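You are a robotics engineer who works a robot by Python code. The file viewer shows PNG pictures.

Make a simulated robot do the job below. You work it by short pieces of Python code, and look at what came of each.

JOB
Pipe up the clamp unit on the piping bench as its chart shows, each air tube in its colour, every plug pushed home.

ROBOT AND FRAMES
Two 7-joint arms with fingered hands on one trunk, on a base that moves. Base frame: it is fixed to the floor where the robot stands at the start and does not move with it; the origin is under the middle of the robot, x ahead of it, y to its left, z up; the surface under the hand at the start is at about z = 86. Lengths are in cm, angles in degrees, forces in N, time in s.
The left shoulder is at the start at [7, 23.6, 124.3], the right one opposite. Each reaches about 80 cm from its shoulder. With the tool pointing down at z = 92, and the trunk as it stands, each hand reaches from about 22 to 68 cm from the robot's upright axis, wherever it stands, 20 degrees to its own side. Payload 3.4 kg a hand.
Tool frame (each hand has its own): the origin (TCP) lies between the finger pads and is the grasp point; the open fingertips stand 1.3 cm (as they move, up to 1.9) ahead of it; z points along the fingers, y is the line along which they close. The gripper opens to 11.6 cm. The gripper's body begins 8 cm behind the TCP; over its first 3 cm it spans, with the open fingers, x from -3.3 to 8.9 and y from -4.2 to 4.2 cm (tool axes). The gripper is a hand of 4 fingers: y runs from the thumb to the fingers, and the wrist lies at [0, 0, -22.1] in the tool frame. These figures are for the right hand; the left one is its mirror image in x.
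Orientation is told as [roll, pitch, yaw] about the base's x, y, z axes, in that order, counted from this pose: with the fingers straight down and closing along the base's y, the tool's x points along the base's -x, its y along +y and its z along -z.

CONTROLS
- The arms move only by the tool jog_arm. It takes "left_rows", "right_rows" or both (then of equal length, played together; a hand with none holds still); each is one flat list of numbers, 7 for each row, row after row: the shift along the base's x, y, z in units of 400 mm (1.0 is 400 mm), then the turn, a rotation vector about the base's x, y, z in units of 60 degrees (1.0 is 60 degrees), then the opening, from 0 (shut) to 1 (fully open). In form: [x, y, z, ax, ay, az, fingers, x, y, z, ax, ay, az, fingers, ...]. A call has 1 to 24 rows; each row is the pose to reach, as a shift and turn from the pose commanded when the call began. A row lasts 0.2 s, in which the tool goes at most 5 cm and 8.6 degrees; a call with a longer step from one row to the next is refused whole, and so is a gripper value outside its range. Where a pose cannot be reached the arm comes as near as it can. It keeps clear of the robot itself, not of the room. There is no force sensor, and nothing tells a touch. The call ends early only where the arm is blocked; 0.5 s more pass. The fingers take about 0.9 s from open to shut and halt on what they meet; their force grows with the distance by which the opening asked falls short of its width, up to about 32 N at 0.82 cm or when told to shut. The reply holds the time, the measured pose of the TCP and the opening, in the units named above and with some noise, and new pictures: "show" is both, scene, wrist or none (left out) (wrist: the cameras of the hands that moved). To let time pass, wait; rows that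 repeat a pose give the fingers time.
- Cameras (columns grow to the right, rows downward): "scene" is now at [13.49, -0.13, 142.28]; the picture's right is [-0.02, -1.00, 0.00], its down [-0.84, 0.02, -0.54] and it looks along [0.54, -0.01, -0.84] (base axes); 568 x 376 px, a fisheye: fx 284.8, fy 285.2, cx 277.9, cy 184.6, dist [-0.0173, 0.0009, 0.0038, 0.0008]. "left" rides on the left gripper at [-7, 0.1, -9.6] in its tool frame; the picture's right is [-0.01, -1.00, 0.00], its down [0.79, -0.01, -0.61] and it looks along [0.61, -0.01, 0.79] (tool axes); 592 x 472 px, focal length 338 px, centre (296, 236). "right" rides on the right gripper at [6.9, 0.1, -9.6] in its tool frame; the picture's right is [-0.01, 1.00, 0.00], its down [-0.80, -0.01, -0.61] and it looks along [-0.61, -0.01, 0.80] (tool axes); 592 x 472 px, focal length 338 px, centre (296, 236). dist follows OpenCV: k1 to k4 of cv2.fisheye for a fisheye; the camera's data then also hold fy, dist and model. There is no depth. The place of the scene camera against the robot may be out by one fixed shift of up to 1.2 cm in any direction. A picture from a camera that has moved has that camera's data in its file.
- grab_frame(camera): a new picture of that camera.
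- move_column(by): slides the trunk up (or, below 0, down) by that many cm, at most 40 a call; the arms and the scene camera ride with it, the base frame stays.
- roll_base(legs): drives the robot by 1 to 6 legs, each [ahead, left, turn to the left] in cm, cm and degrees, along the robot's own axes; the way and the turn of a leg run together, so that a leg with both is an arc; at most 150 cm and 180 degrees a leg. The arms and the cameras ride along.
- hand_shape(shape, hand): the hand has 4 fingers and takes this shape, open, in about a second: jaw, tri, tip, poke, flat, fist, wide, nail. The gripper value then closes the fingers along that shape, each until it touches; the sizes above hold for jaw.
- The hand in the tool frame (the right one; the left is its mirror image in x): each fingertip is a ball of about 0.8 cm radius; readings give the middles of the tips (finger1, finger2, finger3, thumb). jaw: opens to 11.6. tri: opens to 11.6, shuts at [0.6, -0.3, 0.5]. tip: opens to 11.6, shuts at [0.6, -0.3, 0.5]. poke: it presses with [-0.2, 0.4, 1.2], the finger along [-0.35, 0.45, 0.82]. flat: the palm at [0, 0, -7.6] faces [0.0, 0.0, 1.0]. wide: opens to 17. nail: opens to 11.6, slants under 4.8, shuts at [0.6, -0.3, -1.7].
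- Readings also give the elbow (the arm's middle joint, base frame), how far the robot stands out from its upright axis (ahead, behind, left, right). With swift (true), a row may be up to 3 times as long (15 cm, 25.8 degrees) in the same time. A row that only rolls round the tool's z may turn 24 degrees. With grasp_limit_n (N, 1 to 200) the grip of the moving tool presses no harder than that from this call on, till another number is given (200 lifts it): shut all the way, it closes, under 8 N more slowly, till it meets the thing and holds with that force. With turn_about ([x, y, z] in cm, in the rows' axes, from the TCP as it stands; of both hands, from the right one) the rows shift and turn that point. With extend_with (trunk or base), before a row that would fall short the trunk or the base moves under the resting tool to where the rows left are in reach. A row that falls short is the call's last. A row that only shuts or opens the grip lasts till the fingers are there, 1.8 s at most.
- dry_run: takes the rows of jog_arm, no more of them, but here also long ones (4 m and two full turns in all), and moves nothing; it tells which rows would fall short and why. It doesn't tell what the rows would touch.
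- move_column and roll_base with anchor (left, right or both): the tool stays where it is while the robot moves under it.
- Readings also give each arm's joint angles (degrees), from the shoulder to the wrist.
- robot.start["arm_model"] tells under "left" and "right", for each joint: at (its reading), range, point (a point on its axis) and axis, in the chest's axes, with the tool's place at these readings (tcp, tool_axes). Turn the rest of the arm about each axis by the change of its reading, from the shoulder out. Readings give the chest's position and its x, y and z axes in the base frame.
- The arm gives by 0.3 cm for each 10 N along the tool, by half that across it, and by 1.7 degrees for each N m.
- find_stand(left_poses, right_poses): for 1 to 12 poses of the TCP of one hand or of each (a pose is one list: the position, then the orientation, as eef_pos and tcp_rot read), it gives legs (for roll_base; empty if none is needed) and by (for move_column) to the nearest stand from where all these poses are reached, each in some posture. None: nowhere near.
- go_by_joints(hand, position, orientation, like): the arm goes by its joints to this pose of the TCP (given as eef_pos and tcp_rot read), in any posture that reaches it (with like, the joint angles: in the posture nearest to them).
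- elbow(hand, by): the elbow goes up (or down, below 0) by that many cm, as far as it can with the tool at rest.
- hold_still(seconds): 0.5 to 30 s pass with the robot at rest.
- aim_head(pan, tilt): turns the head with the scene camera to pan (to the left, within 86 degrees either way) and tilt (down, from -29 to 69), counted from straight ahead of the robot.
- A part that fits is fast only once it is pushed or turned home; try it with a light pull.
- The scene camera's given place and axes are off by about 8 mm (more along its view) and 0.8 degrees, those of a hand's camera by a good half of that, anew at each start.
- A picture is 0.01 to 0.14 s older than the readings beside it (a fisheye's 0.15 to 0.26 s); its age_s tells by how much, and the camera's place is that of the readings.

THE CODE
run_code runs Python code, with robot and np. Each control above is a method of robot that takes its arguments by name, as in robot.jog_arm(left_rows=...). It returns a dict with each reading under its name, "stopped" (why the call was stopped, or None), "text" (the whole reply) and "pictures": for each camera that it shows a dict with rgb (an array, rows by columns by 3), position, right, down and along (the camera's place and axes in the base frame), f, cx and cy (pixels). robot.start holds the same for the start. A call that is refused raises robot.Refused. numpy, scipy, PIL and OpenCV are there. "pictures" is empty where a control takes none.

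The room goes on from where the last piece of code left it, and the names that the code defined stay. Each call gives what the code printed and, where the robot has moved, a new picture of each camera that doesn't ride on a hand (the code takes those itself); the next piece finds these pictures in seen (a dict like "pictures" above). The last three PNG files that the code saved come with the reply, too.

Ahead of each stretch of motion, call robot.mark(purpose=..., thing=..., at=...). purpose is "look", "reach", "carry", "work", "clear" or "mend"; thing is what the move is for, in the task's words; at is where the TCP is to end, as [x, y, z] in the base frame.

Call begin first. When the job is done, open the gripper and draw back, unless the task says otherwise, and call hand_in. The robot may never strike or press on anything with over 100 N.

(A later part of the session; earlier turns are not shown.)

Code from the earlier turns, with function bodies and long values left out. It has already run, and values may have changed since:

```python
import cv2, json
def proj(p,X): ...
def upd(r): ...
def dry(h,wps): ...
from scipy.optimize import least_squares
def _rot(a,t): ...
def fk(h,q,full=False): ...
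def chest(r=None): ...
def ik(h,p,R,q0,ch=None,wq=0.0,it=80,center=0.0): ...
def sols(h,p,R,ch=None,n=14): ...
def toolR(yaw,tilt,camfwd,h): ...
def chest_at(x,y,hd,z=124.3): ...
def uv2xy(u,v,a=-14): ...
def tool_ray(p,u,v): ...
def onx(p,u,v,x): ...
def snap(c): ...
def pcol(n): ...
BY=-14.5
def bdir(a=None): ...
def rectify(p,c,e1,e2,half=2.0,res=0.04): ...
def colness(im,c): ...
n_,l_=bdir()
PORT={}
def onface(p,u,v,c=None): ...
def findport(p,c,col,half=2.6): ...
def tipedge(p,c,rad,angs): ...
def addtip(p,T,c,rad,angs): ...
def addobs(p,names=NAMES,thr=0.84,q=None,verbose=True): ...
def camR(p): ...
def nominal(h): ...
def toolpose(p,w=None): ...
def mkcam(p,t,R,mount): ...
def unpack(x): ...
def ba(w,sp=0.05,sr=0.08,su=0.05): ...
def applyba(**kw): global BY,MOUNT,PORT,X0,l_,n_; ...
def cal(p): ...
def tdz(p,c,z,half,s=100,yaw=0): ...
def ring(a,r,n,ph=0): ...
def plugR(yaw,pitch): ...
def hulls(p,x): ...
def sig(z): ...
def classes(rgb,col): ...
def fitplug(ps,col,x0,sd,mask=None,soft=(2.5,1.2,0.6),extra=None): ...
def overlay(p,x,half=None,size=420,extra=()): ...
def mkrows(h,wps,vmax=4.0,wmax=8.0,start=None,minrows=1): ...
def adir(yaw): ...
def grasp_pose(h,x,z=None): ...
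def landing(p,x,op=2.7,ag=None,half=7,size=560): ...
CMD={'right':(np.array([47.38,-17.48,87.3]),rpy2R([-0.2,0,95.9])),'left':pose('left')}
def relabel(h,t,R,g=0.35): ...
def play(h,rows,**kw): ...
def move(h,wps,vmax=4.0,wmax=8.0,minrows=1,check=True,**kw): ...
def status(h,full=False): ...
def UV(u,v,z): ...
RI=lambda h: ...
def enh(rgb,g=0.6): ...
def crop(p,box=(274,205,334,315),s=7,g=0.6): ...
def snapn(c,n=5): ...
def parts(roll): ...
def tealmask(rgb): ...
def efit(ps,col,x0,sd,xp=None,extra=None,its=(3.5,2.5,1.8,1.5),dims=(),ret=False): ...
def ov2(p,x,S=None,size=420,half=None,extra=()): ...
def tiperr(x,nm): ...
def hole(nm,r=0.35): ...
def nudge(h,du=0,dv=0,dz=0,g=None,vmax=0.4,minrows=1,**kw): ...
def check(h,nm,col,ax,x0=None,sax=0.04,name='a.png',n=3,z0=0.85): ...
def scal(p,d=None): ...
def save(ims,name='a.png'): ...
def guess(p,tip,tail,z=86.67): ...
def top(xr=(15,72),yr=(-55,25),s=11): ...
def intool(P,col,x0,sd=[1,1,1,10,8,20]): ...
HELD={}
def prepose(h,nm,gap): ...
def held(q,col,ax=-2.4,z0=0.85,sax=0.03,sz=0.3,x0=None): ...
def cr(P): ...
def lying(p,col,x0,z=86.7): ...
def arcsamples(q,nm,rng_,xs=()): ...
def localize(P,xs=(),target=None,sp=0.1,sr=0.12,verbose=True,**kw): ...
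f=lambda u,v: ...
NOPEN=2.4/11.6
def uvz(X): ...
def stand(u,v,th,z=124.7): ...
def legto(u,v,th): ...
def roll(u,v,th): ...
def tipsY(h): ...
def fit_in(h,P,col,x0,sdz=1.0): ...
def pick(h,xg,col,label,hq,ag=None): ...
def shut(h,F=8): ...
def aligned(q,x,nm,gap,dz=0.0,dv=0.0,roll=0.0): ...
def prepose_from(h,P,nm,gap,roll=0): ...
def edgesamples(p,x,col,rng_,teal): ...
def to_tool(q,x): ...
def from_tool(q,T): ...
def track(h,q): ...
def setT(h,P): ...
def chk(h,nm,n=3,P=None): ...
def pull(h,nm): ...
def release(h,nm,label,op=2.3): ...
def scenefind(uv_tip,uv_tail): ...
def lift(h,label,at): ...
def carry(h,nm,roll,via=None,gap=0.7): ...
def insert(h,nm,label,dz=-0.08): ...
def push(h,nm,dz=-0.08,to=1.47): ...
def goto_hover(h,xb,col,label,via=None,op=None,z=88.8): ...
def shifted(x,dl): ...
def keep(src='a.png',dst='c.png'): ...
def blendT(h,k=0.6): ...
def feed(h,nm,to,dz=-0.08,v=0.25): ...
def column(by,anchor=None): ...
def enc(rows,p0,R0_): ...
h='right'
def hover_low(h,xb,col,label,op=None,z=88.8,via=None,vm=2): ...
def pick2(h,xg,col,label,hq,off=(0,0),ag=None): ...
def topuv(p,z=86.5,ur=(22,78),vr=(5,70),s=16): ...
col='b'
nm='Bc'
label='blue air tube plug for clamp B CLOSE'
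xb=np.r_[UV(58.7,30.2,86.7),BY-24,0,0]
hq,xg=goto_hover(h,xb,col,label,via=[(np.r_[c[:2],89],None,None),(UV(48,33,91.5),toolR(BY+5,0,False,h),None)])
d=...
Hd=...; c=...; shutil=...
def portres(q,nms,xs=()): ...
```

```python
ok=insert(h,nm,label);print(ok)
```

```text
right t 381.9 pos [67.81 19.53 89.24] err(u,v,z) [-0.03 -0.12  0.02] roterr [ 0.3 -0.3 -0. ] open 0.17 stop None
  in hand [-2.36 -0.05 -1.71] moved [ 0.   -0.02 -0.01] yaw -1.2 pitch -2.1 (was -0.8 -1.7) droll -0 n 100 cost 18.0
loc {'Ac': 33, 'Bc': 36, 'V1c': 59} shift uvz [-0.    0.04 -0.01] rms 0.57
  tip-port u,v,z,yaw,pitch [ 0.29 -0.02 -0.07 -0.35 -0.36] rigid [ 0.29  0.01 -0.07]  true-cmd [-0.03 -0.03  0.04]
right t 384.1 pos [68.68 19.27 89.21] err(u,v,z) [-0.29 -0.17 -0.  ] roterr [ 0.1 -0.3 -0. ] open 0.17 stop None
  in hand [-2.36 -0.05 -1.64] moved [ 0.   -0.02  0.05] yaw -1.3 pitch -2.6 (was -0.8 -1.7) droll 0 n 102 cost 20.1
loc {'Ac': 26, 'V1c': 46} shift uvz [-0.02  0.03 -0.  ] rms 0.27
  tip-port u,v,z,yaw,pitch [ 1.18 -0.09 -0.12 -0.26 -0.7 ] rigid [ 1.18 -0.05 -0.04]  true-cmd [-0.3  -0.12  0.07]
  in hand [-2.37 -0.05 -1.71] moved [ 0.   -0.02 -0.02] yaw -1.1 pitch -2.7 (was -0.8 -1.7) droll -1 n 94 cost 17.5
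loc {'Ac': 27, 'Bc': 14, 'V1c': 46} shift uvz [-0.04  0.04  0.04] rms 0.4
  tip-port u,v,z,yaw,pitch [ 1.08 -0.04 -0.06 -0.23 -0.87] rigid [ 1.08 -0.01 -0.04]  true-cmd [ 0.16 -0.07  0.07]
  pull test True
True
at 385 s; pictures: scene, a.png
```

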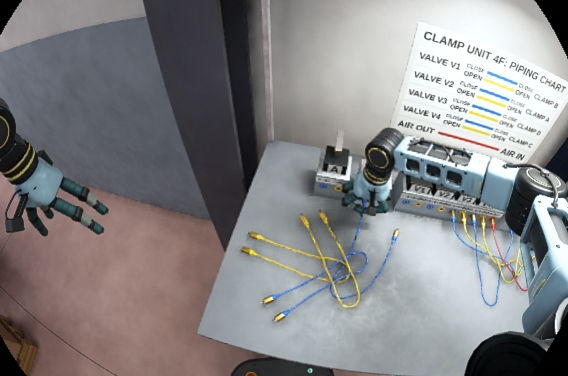

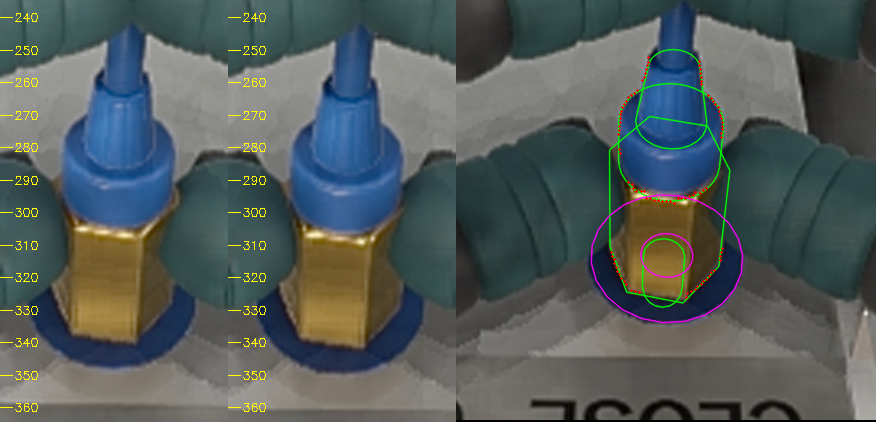

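```python
xb,_=lying(Hd['q'],'y',np.r_[UV(58.2,46.8,86.7),BY+32,0,0]);print(uvz(xb[:3]),xb[3]-BY)
via=release(h,nm,label)
col='y';nm='V2o';label='yellow air tube plug for V2 OPEN'
via+=[(UV(57.5,41,92.8),toolR(BY+15,0,False,h),None)]
hq,xg=goto_hover(h,xb,col,label,via=via);print(uvz(xg[:3]),xg[3]-BY)
```

```text
lying [68.24 29.73 86.66 20.63 -2.54 10.5 ] 202 38.2
[58.45 46.1  86.66] 35.35276614902484
right t 388.7 pos [65.99 28.7  88.72] err(u,v,z) [ 0.08 -0.15 -0.08] roterr [-0.1  0.2  0.1] open 2.31 stop None
lying [68.29 29.5  86.67 20.6  -1.11 11.52] 146 20.3
[58.56 45.88 86.67] 35.31616774572664
at 389 s; pictures: scene, b.png
```

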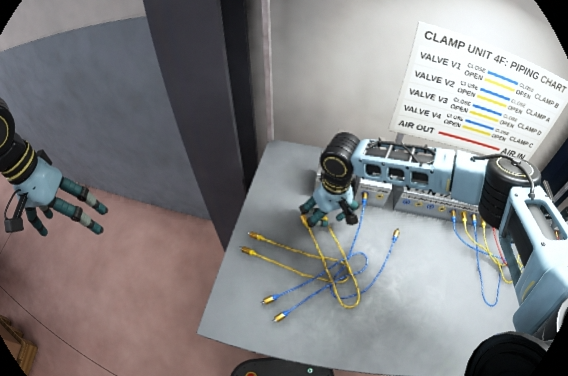

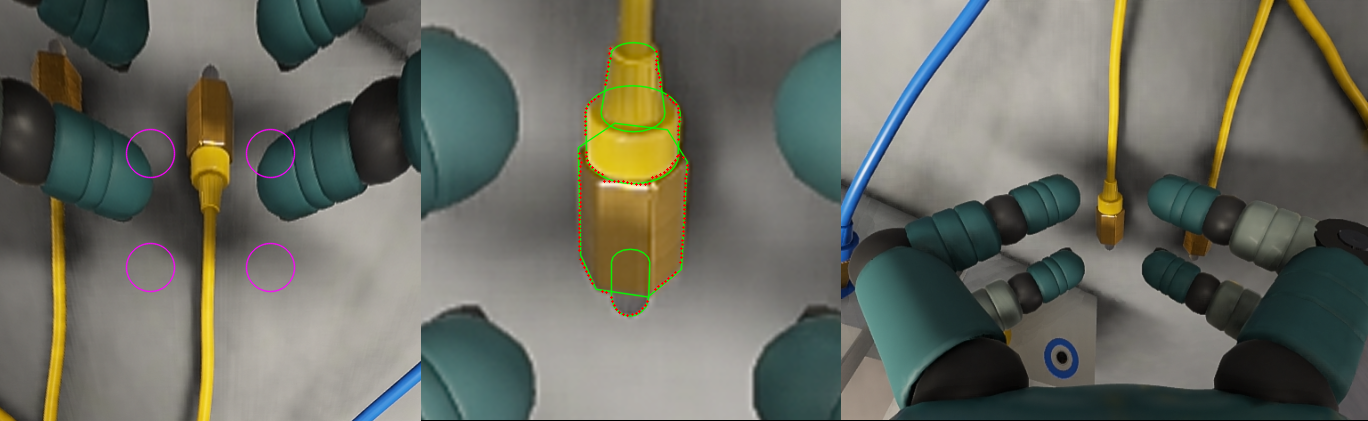

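```python
d=9
if pick(h,xg,col,label,hq): d=lift(h,label,PORT[nm]-n_*3.3)
if d<0.33:
    shutil.copy('a.png','c.png')
    carry(h,nm,-8,via=[(UV(54,43,92.6),toolR(BY+28,0,False,h),None),(UV(50,30,92.8),toolR(BY+5,0,False,h),None),(UV(51,17,92),RI(h),None)])
    save([cv2.resize(HELD[h]['P']['rgb'],None,fx=1.5,fy=1.5)],'b.png')
```

```text
right t 390.2 pos [66.02 28.69 85.15] err(u,v,z) [0.01 0.06 0.28] roterr [ 0.1 -0.2  0. ] open 2.35 stop None
  landed: plug in tool [-2.32  0.04 -1.61] roll 8 tips [ 2.    1.93 -1.71]
  shut: plug in tool [-2.38  0.02 -1.64] roll 11 tips [ 1.32  0.82 -1.78] open 0.42
held: tool [-2.35  0.02 -1.66] dyaw -1.8 dpitch -2.4 roll 10 n 115 cost 18.4
  lifted: tips [ 1.32  0.82 -1.78] d 0.11
right t 397.7 pos [61.16 -2.36 89.39] err(u,v,z) [ 0.08 -0.14  0.06] roterr [ 0.  -0.3  0.1] open 0.33 stop None
  in hand [-2.35  0.01 -1.66] moved [-0. -0. -0.] yaw -2.3 pitch -3.3 (was -1.8 -2.4) droll -2 n 103 cost 27.6
loc {'V1c': 30, 'V2c': 41, 'V2o': 51} shift uvz [ 0.04 -0.02  0.06] rms 0.26
  tip-port u,v,z,yaw,pitch [-0.6  -0.14  0.15 -0.49 -0.49] rigid [-0.6  -0.12  0.18]  true-cmd [ 0.11 -0.12  0.18]
at 399 s; pictures: scene, c.png, a.png, b.png
```

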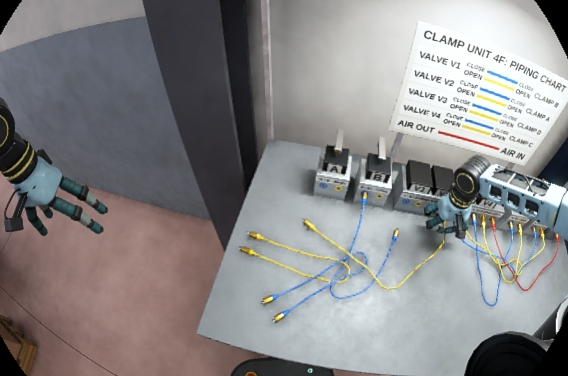

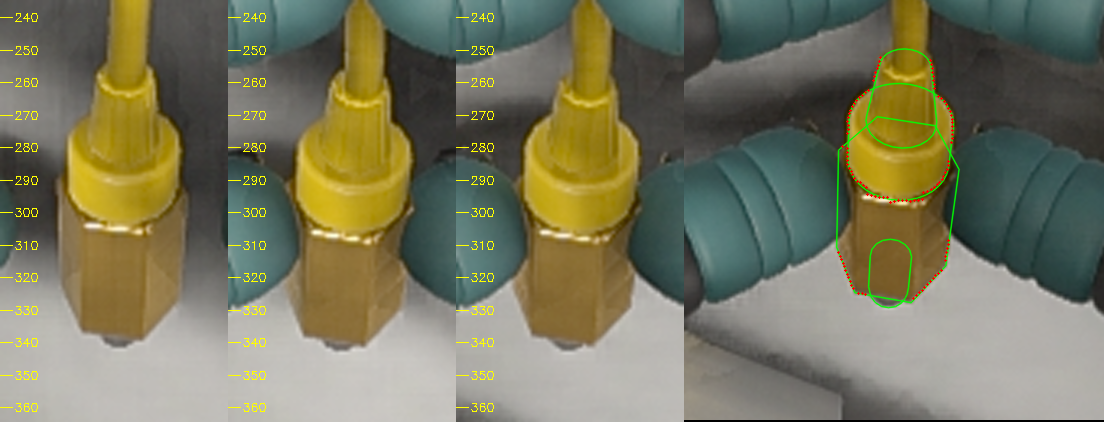

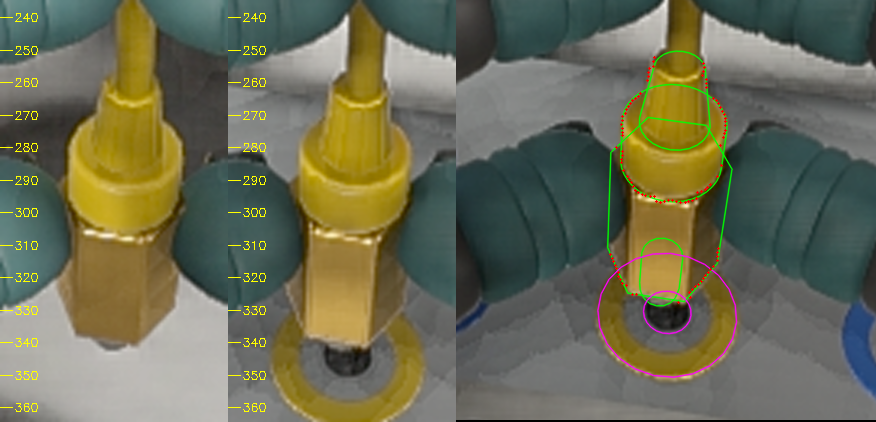

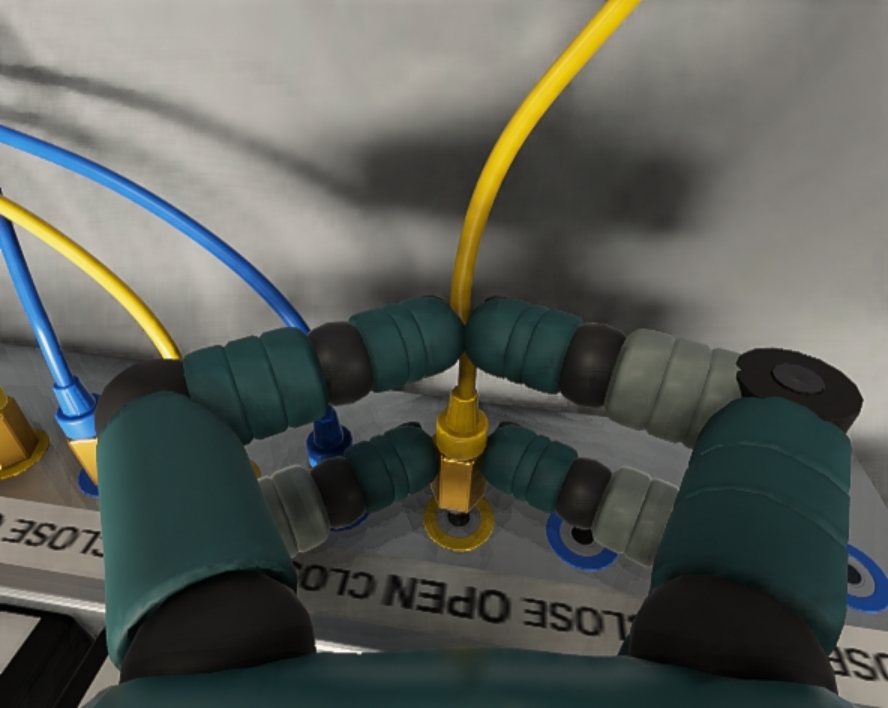

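```python
ok=insert(h,nm,label);print(ok)
save([topuv(scal(snapn('scene',4)))],'c.png')
```

```text
right t 401.0 pos [61.96 -2.37 89.19] err(u,v,z) [-0.1  -0.06  0.11] roterr [ 0.2 -0.2 -0.1] open 0.33 stop None
  in hand [-2.35  0.03 -1.74] moved [-0.    0.02 -0.08] yaw -1.8 pitch -1.7 (was -2.1 -3.0) droll 3 n 96 cost 22.8
loc {'V1c': 21, 'V2c': 33, 'V2o': 34} shift uvz [ 0.11 -0.   -0.04] rms 0.32
  tip-port u,v,z,yaw,pitch [ 0.24  0.   -0.05  0.22  0.99] rigid [ 0.24 -0.04 -0.16]  true-cmd [-0.01 -0.14  0.11]
right t 402.9 pos [63.03 -2.81 89.16] err(u,v,z) [-0.17 -0.21  0.01] roterr [-0.  -0.2 -0.1] open 0.33 stop None
  in hand [-2.35  0.02 -1.66] moved [-0.  0.  0.] yaw -2.5 pitch -3.2 (was -2.1 -3.0) droll -0 n 101 cost 19.6
loc {'V1c': 25} shift uvz [ 0.01 -0.02 -0.02] rms 0.21
  tip-port u,v,z,yaw,pitch [ 1.17 -0.05 -0.13 -0.64 -0.31] rigid [ 1.17 -0.03 -0.12]  true-cmd [-0.3  -0.14  0.09]
  in hand [-2.35  0.   -1.7 ] moved [-0.   -0.01 -0.04] yaw -2.7 pitch -3.9 (was -2.1 -3.0) droll -0 n 96 cost 24.1
loc {'V1c': 25} shift uvz [ 0.01 -0.02 -0.02] rms 0.25
  tip-port u,v,z,yaw,pitch [ 1.12 -0.04 -0.1  -0.95 -0.93] rigid [ 1.12 -0.01 -0.11]  true-cmd [ 0.21 -0.11  0.09]
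  pull test True
True
at 404 s; pictures: scene, a.png, c.png
```

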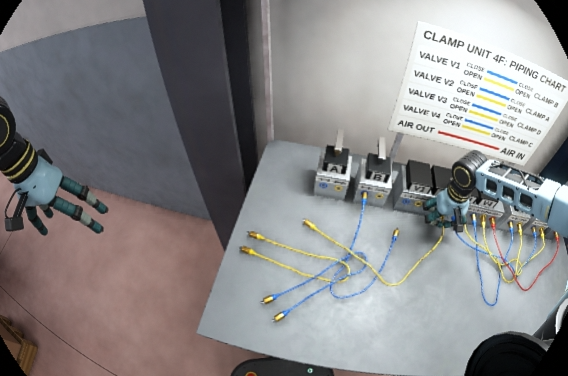

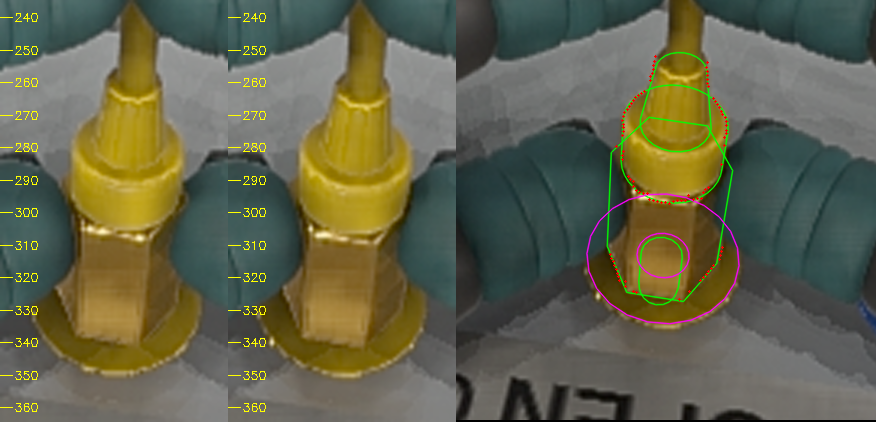

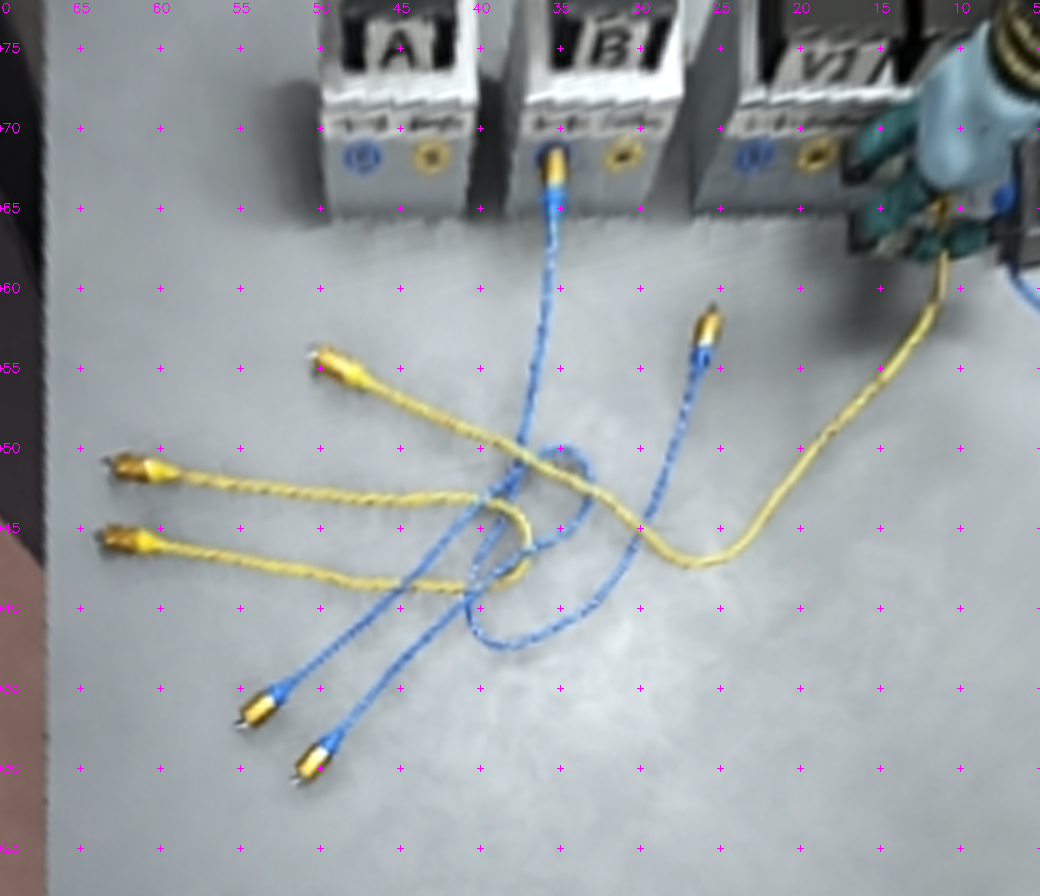

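```python
via=release(h,nm,label)
nm='Ao';label='yellow air tube plug for clamp A OPEN'
xb=np.r_[UV(55.4,48.9,86.7),BY+66,0,0]
via+=[(UV(55,20,93.5),toolR(BY+12,0,False,h),None),(UV(54,38,93.5),toolR(BY+50,0,False,h),None)]
hq,xg=goto_hover(h,xb,col,label,via=via);print(uvz(xg[:3]),xg[3]-BY)
```

```text
right t 409.0 pos [64.43 31.14 88.92] err(u,v,z) [ 0.   -0.17  0.12] roterr [-0.   0.1  0. ] open 2.26 stop None
lying [65.93 33.29 86.68 46.48  0.02 -0.84] 143 19.5
[55.31 48.95 86.68] 61.19673954954778
at 409 s; pictures: scene, b.png
```

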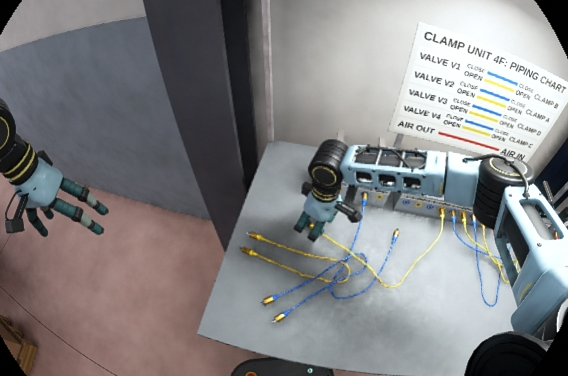

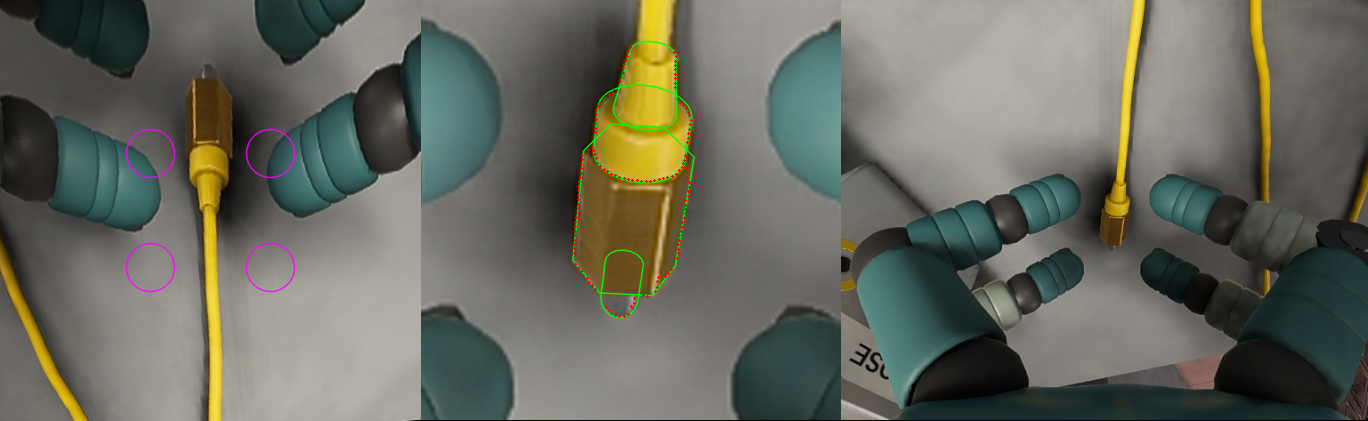

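```python
d=9
if pick(h,xg,col,label,hq): d=lift(h,label,PORT[nm]-n_*3.3)
if d<0.33:
    shutil.copy('a.png','c.png')
    carry(h,nm,0)
    save([cv2.resize(HELD[h]['P']['rgb'],None,fx=1.5,fy=1.5)],'b.png')
```

```text
right t 410.6 pos [64.32 31.49 85.13] err(u,v,z) [ 0.08 -0.01  0.26] roterr [ 0.1 -0.1 -0.3] open 2.35 stop None
  landed: plug in tool [-2.34  0.12 -1.63] roll 3 tips [ 2.01  1.99 -1.82]
  shut: plug in tool [-2.42  0.02 -1.65] roll -1 tips [ 1.33  0.83 -1.77] open 0.49
held: tool [-2.38  0.03 -1.68] dyaw -1.1 dpitch -2.3 roll 3 n 115 cost 24.6
  lifted: tips [ 1.33  0.76 -1.77] d 0.09
right t 416.8 pos [68.87 26.56 89.31] err(u,v,z) [0.22 0.07 0.02] roterr [-0.1 -0.2  0. ] open 0.36 stop None
  in hand [-2.38  0.02 -1.68] moved [-0.   -0.01  0.  ] yaw -1.7 pitch -3.3 (was -1.1 -2.3) droll -3 n 97 cost 20.8
loc {'Ac': 29, 'Ao': 55, 'Bo': 63} shift uvz [-0.03  0.08 -0.01] rms 0.29
  tip-port u,v,z,yaw,pitch [-0.56  0.12 -0.05 -0.55 -0.69] rigid [-0.56  0.15 -0.01]  true-cmd [ 0.15  0.14 -0.  ]
at 417 s; pictures: scene, c.png, a.png, b.png
```

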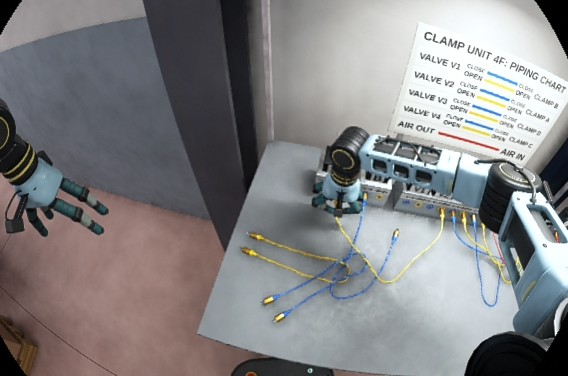

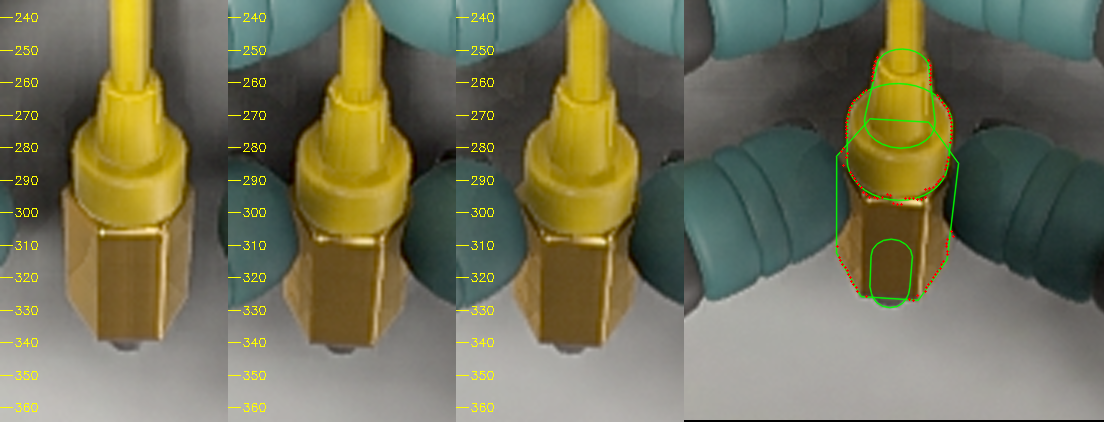

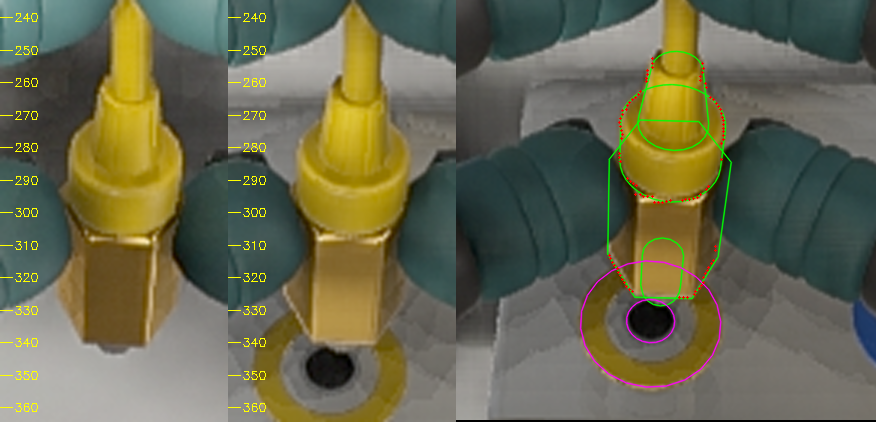

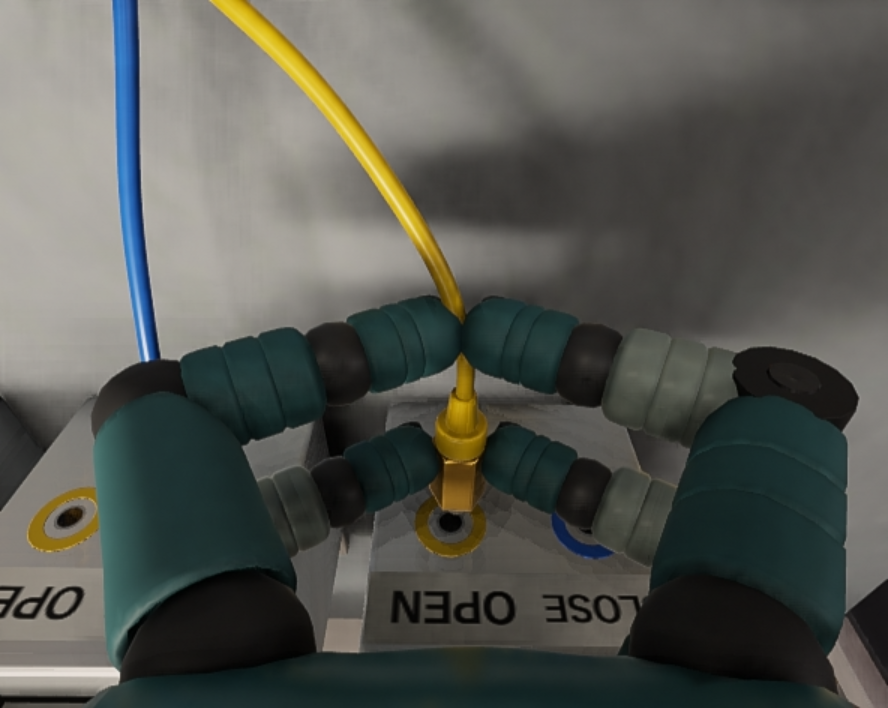

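```python
ok=insert(h,nm,label);print(ok)
save([topuv(scal(snapn('scene',4)))],'c.png')
```

```text
right t 418.4 pos [69.55 26.17 89.18] err(u,v,z) [ 0.06  0.02 -0.03] roterr [-0.  -0.6 -0.2] open 0.38 stop None
  in hand [-2.38  0.06 -1.7 ] moved [-0.    0.04 -0.02] yaw -0.5 pitch -3.2 (was -1.5 -2.9) droll 2 n 89 cost 18.2
loc {'Ao': 37, 'Bo': 71} shift uvz [ 0.09  0.07 -0.02] rms 0.33
  tip-port u,v,z,yaw,pitch [ 0.29 -0.01 -0.07  0.8  -0.07] rigid [ 0.29 -0.08 -0.08]  true-cmd [ 0.1   0.08 -0.02]
right t 420.6 pos [70.46 25.93 89.22] err(u,v,z) [-0.17  0.01  0.01] roterr [-0.1 -0.6 -0.1] open 0.38 stop None
  in hand [-2.38  0.04 -1.64] moved [0.   0.02 0.04] yaw -2.0 pitch -3.4 (was -1.5 -2.9) droll -0 n 99 cost 17.4
loc {'Ao': 14, 'Bo': 71} shift uvz [0.08 0.05 0.  ] rms 0.34
  tip-port u,v,z,yaw,pitch [ 1.18 -0.02 -0.12 -0.6  -0.18] rigid [ 1.18 -0.02 -0.06]  true-cmd [-0.18  0.12 -0.01]
  in hand [-2.38  0.03 -1.7 ] moved [-0.    0.01 -0.01] yaw -1.6 pitch -4.3 (was -1.5 -2.9) droll 0 n 90 cost 17.1
loc {'Ao': 14, 'Bo': 71} shift uvz [ 0.05  0.05 -0.02] rms 0.31
  tip-port u,v,z,yaw,pitch [ 1.11 -0.03 -0.11 -0.38 -1.33] rigid [ 1.12 -0.03 -0.08]  true-cmd [ 0.3   0.12 -0.  ]
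  pull test True
True
at 422 s; pictures: scene, a.png, c.png
```

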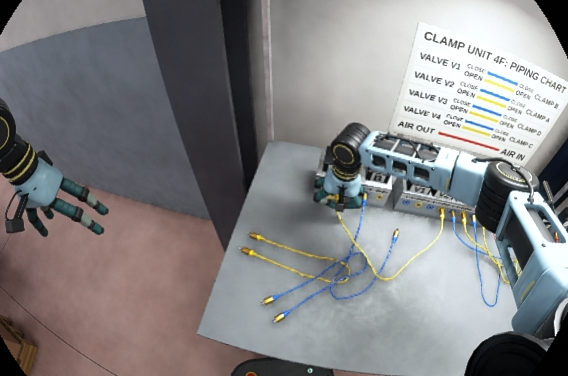

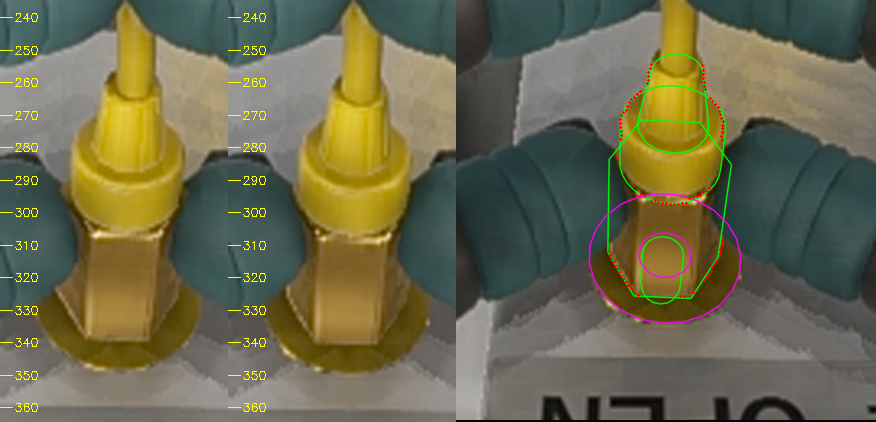

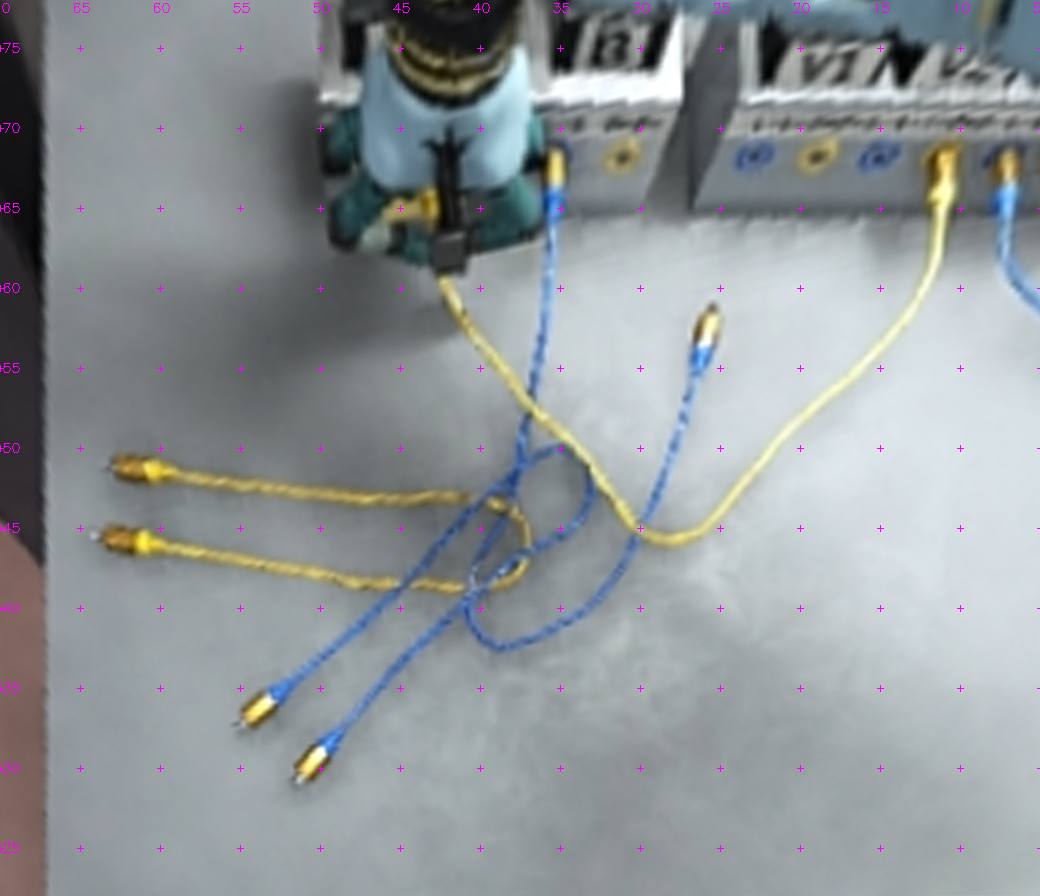

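```python
via=release(h,nm,label)
col='b';nm='V2c';label='blue air tube plug for V2 CLOSE'
xb=np.r_[UV(33.6,54.1,86.7),BY+128,0,0]
via+=[(UV(54,46,94),toolR(BY+30,0,False,h),None),(UV(42,50,93.5),toolR(BY+95,0,False,h),None)]
hq,xg=goto_hover(h,xb,col,label,via=via);print(uvz(xg[:3]),xg[3]-BY);status(h,True)
```

```text
right t 427.9 pos [47.29 41.59 88.76] err(u,v,z) [ 0.06  0.07 -0.04] roterr [ 0.1  0.  -0.2] open 2.24 stop None
lying [ 46.47  43.36  86.63 115.23  -1.27 -10.56] 140 22.2
[33.93 53.74 86.63] 129.95062605862452
right t 427.9 pos [47.29 41.59 88.76] err(u,v,z) [ 0.06  0.07 -0.04] roterr [ 0.1  0.  -0.2] open 2.24 stop None
  tips [[1.95, 1.91, -1.79], [-1.9, 1.99, -1.72], [-1.85, -2.06, -1.7], [1.91, -1.97, -1.7]] q [70.3, 19.5, -109.4, 106.9, 63.3, -71.8, -102.2]
at 428 s; pictures: scene, b.png
```

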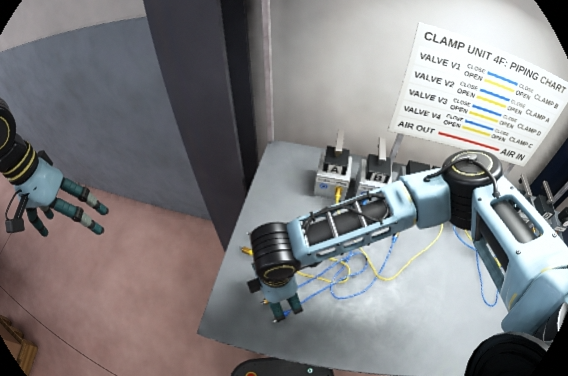

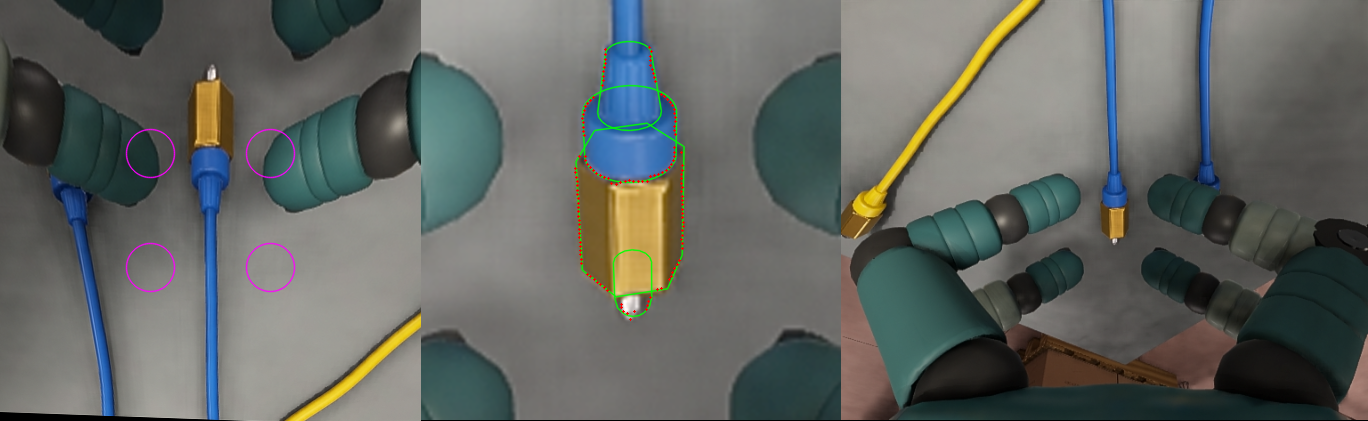

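```python
d=9
if pick(h,xg,col,label,hq): d=lift(h,label,PORT[nm]-n_*3.3)
if d<0.33:
    shutil.copy('a.png','c.png')
    carry(h,nm,-8,via=[(UV(42,53,94),toolR(BY+98,0,False,h),None),(UV(50,45,97.5),toolR(BY+52,0,False,h),None),(UV(53,32,97.5),toolR(BY+10,0,False,h),None),(UV(53,21,94),RI(h),None)])
    save([cv2.resize(HELD[h]['P']['rgb'],None,fx=1.5,fy=1.5)],'b.png')
```

```text
right t 429.5 pos [47.62 41.3  85.15] err(u,v,z) [0.06 0.18 0.28] roterr [ 0.1 -0.  -0. ] open 2.36 stop None
  landed: plug in tool [-2.56  0.21 -1.47] roll -3 tips [ 2.    1.92 -1.8 ]
  shut: plug in tool [-2.45 -0.04 -1.59] roll 9 tips [ 1.41  0.7  -1.8 ] open 0.33
held: tool [-2.5  -0.05 -1.58] dyaw -1.2 dpitch -1.5 roll 6 n 109 cost 16.9
  lifted: tips [ 1.32  0.7  -1.81] d 0.23
right t 442.1 pos [61.79  1.33 89.5 ] err(u,v,z) [-0.06 -0.12  0.06] roterr [ 0.1 -0.2 -0.1] open 0.24 stop None
  in hand [-2.5  -0.04 -1.57] moved [-0.    0.01  0.01] yaw -1.4 pitch -3.7 (was -1.2 -1.5) droll -6 n 90 cost 15.4
loc {'V1o': 50, 'V2c': 60} shift uvz [ 0.02  0.02 -0.06] rms 0.35
  tip-port u,v,z,yaw,pitch [-0.72 -0.12 -0.12 -0.6  -2.03] rigid [-0.71 -0.11 -0.04]  true-cmd [-0.01 -0.1  -0.02]
at 442 s; pictures: scene, c.png, a.png, b.png
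```

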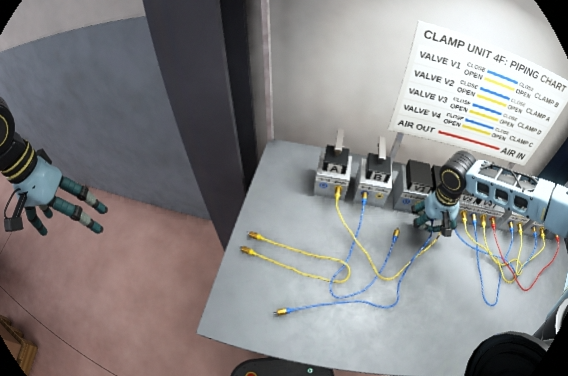

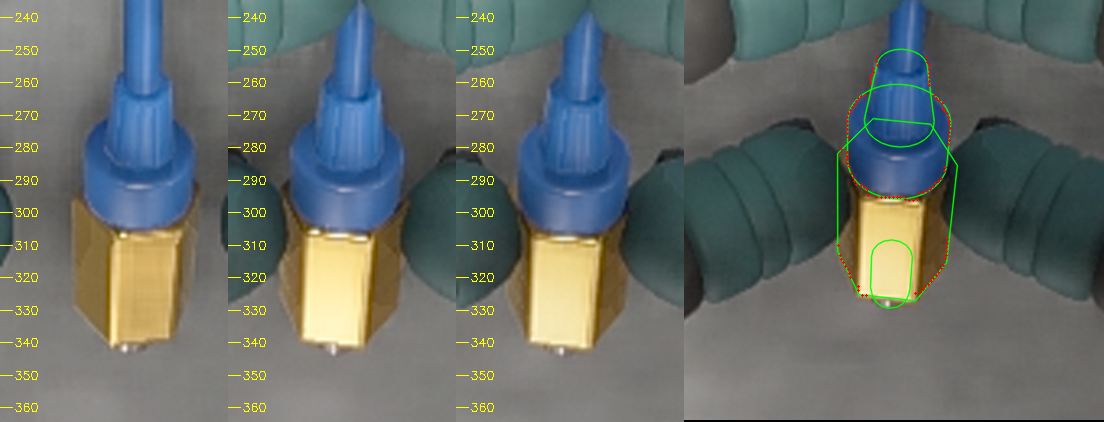

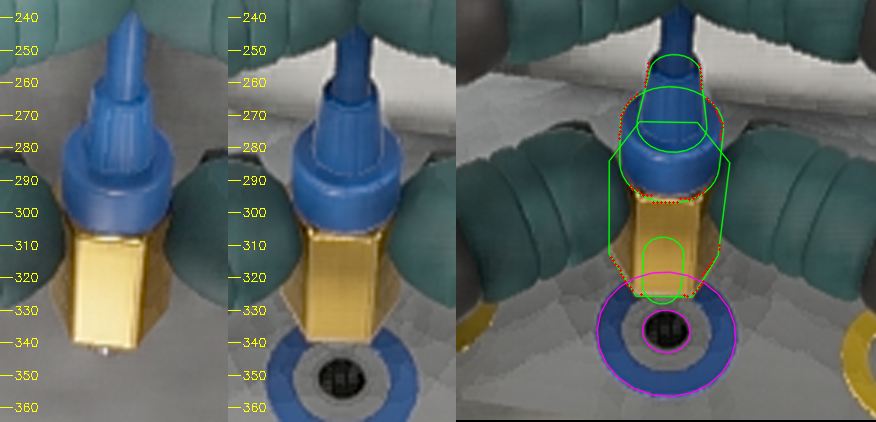

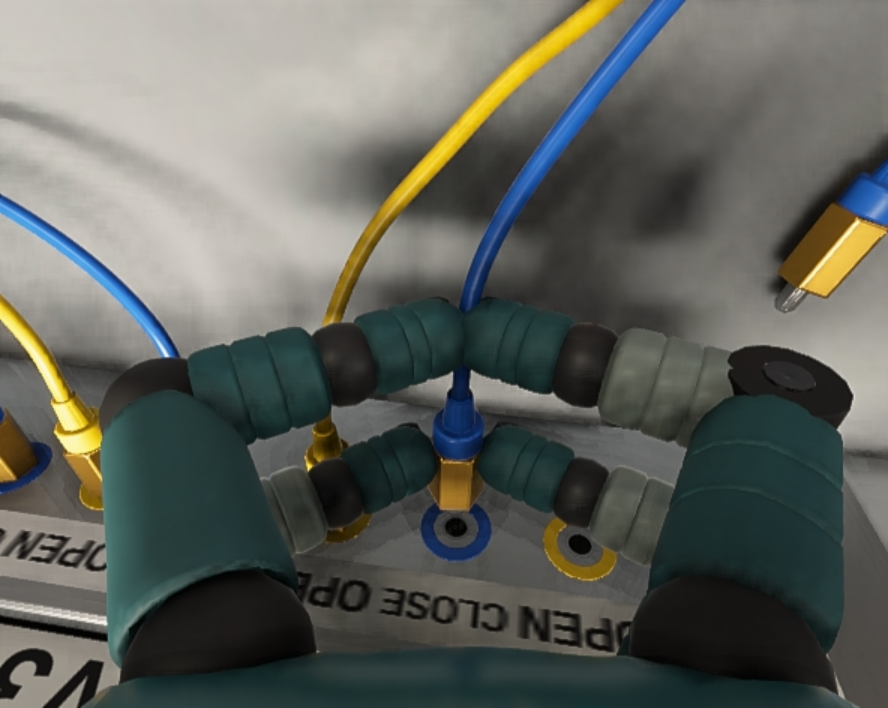

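```python
ok=insert(h,nm,label);print(ok)
save([topuv(scal(snapn('scene',4)))],'c.png')
```

```text
right t 443.5 pos [62.83  1.06 89.28] err(u,v,z) [-0.08 -0.2  -0.08] roterr [-0.1 -0.3 -0. ] open 0.22 stop None
  in hand [-2.5  -0.05 -1.56] moved [ 0.   -0.    0.01] yaw -1.5 pitch -4.1 (was -1.3 -2.8) droll -1 n 91 cost 16.6
loc {'V1o': 30, 'V2c': 31} shift uvz [ 0.02  0.06 -0.02] rms 0.36
  tip-port u,v,z,yaw,pitch [ 0.28 -0.   -0.12 -0.32 -1.15] rigid [ 0.29  0.02 -0.06]  true-cmd [-0.07 -0.09 -0.01]
right t 445.6 pos [63.45  1.07 89.35] err(u,v,z) [-0.63 -0.03  0.01] roterr [-0.1 -0.4 -0.2] open 0.22 stop None
  in hand [-2.5  -0.06 -1.51] moved [ 0.01 -0.01  0.07] yaw -2.1 pitch -3.3 (was -1.3 -2.8) droll -4 n 88 cost 17.5
no ports
  tip-port u,v,z,yaw,pitch [ 0.86  0.01 -0.11 -0.94 -0.11] rigid [ 0.86  0.06 -0.02]  true-cmd [-0.64 -0.03  0.03]
  NOT home yet
False
at 446 s; pictures: scene, a.png, c.png
```

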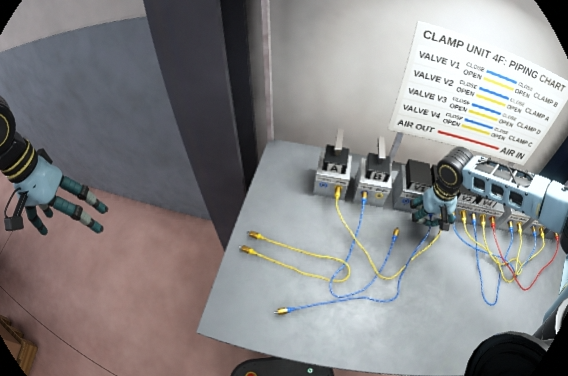

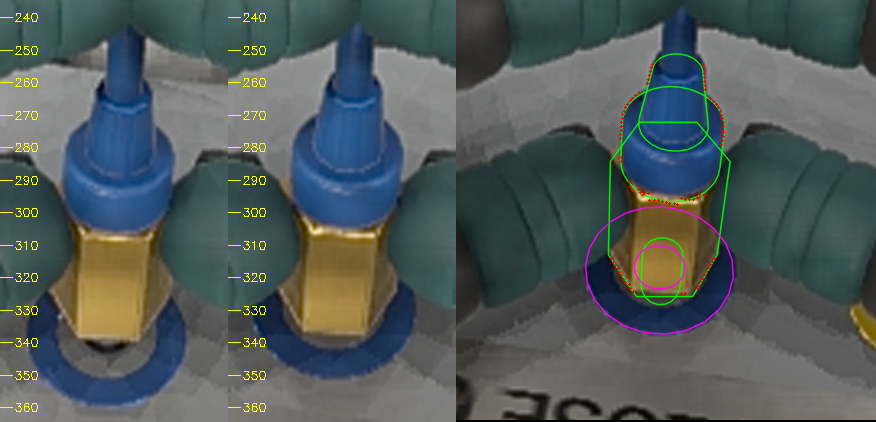

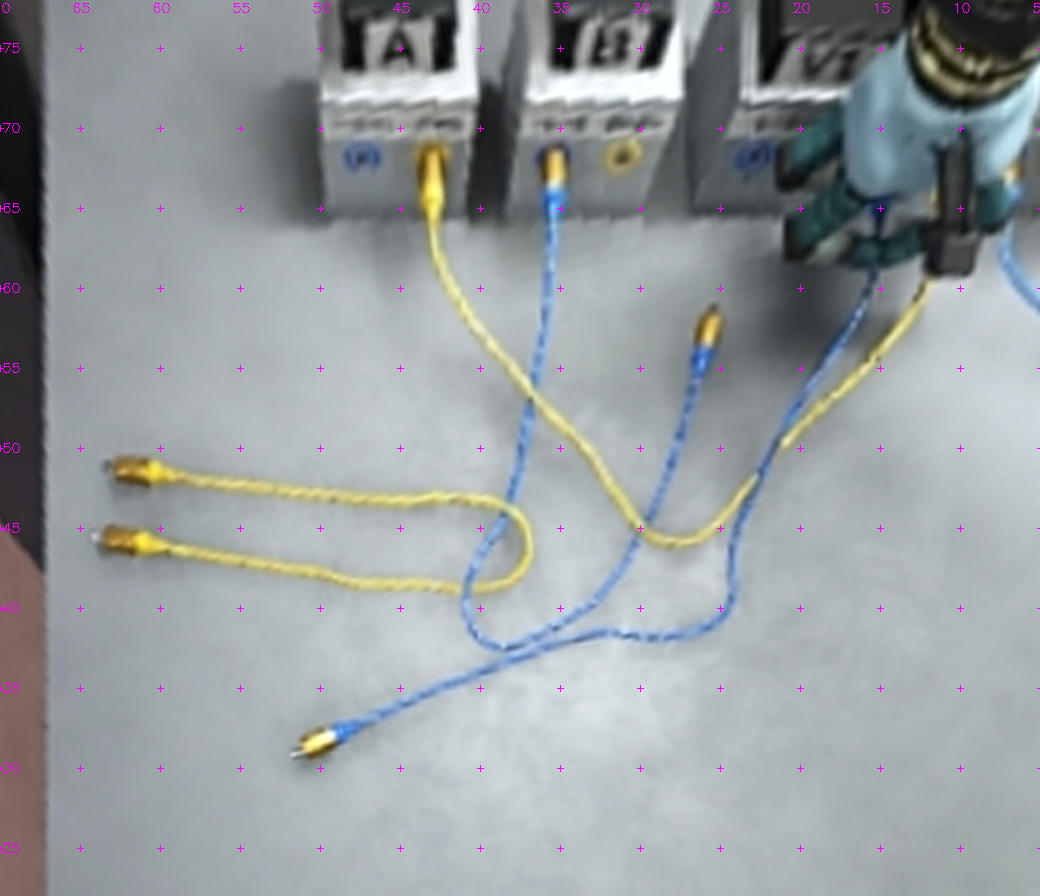

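```python
nudge(h,0.25,0,0,vmax=0.13);status(h);chk(h,nm)
shutil.copy('a.png','b.png')
if HELD[h]['e'][0]>=1.0: ok=pull(h,nm)
```

```text
right t 446.6 pos [63.79  0.96 89.38] err(u,v,z) [-0.53 -0.05  0.04] roterr [ 0.  -0.5 -0. ] open 0.22 stop None
  in hand [-2.5  -0.05 -1.49] moved [ 0.   -0.    0.09] yaw -1.4 pitch -2.9 (was -1.3 -2.8) droll -4 n 92 cost 21.6
no ports
  tip-port u,v,z,yaw,pitch [ 1.21  0.07 -0.09 -0.04  0.24] rigid [ 1.21  0.09 -0.  ]  true-cmd [-0.54 -0.02  0.05]
  in hand [-2.5  -0.07 -1.51] moved [ 0.   -0.03  0.06] yaw -1.7 pitch -4.0 (was -1.3 -2.8) droll 1 n 85 cost 16.6
no ports
  tip-port u,v,z,yaw,pitch [ 1.17 -0.04 -0.17 -0.5  -0.89] rigid [ 1.17  0.02 -0.08]  true-cmd [-0.02 -0.09 -0.02]
  pull test True
at 448 s; pictures: scene, b.png, a.png
```

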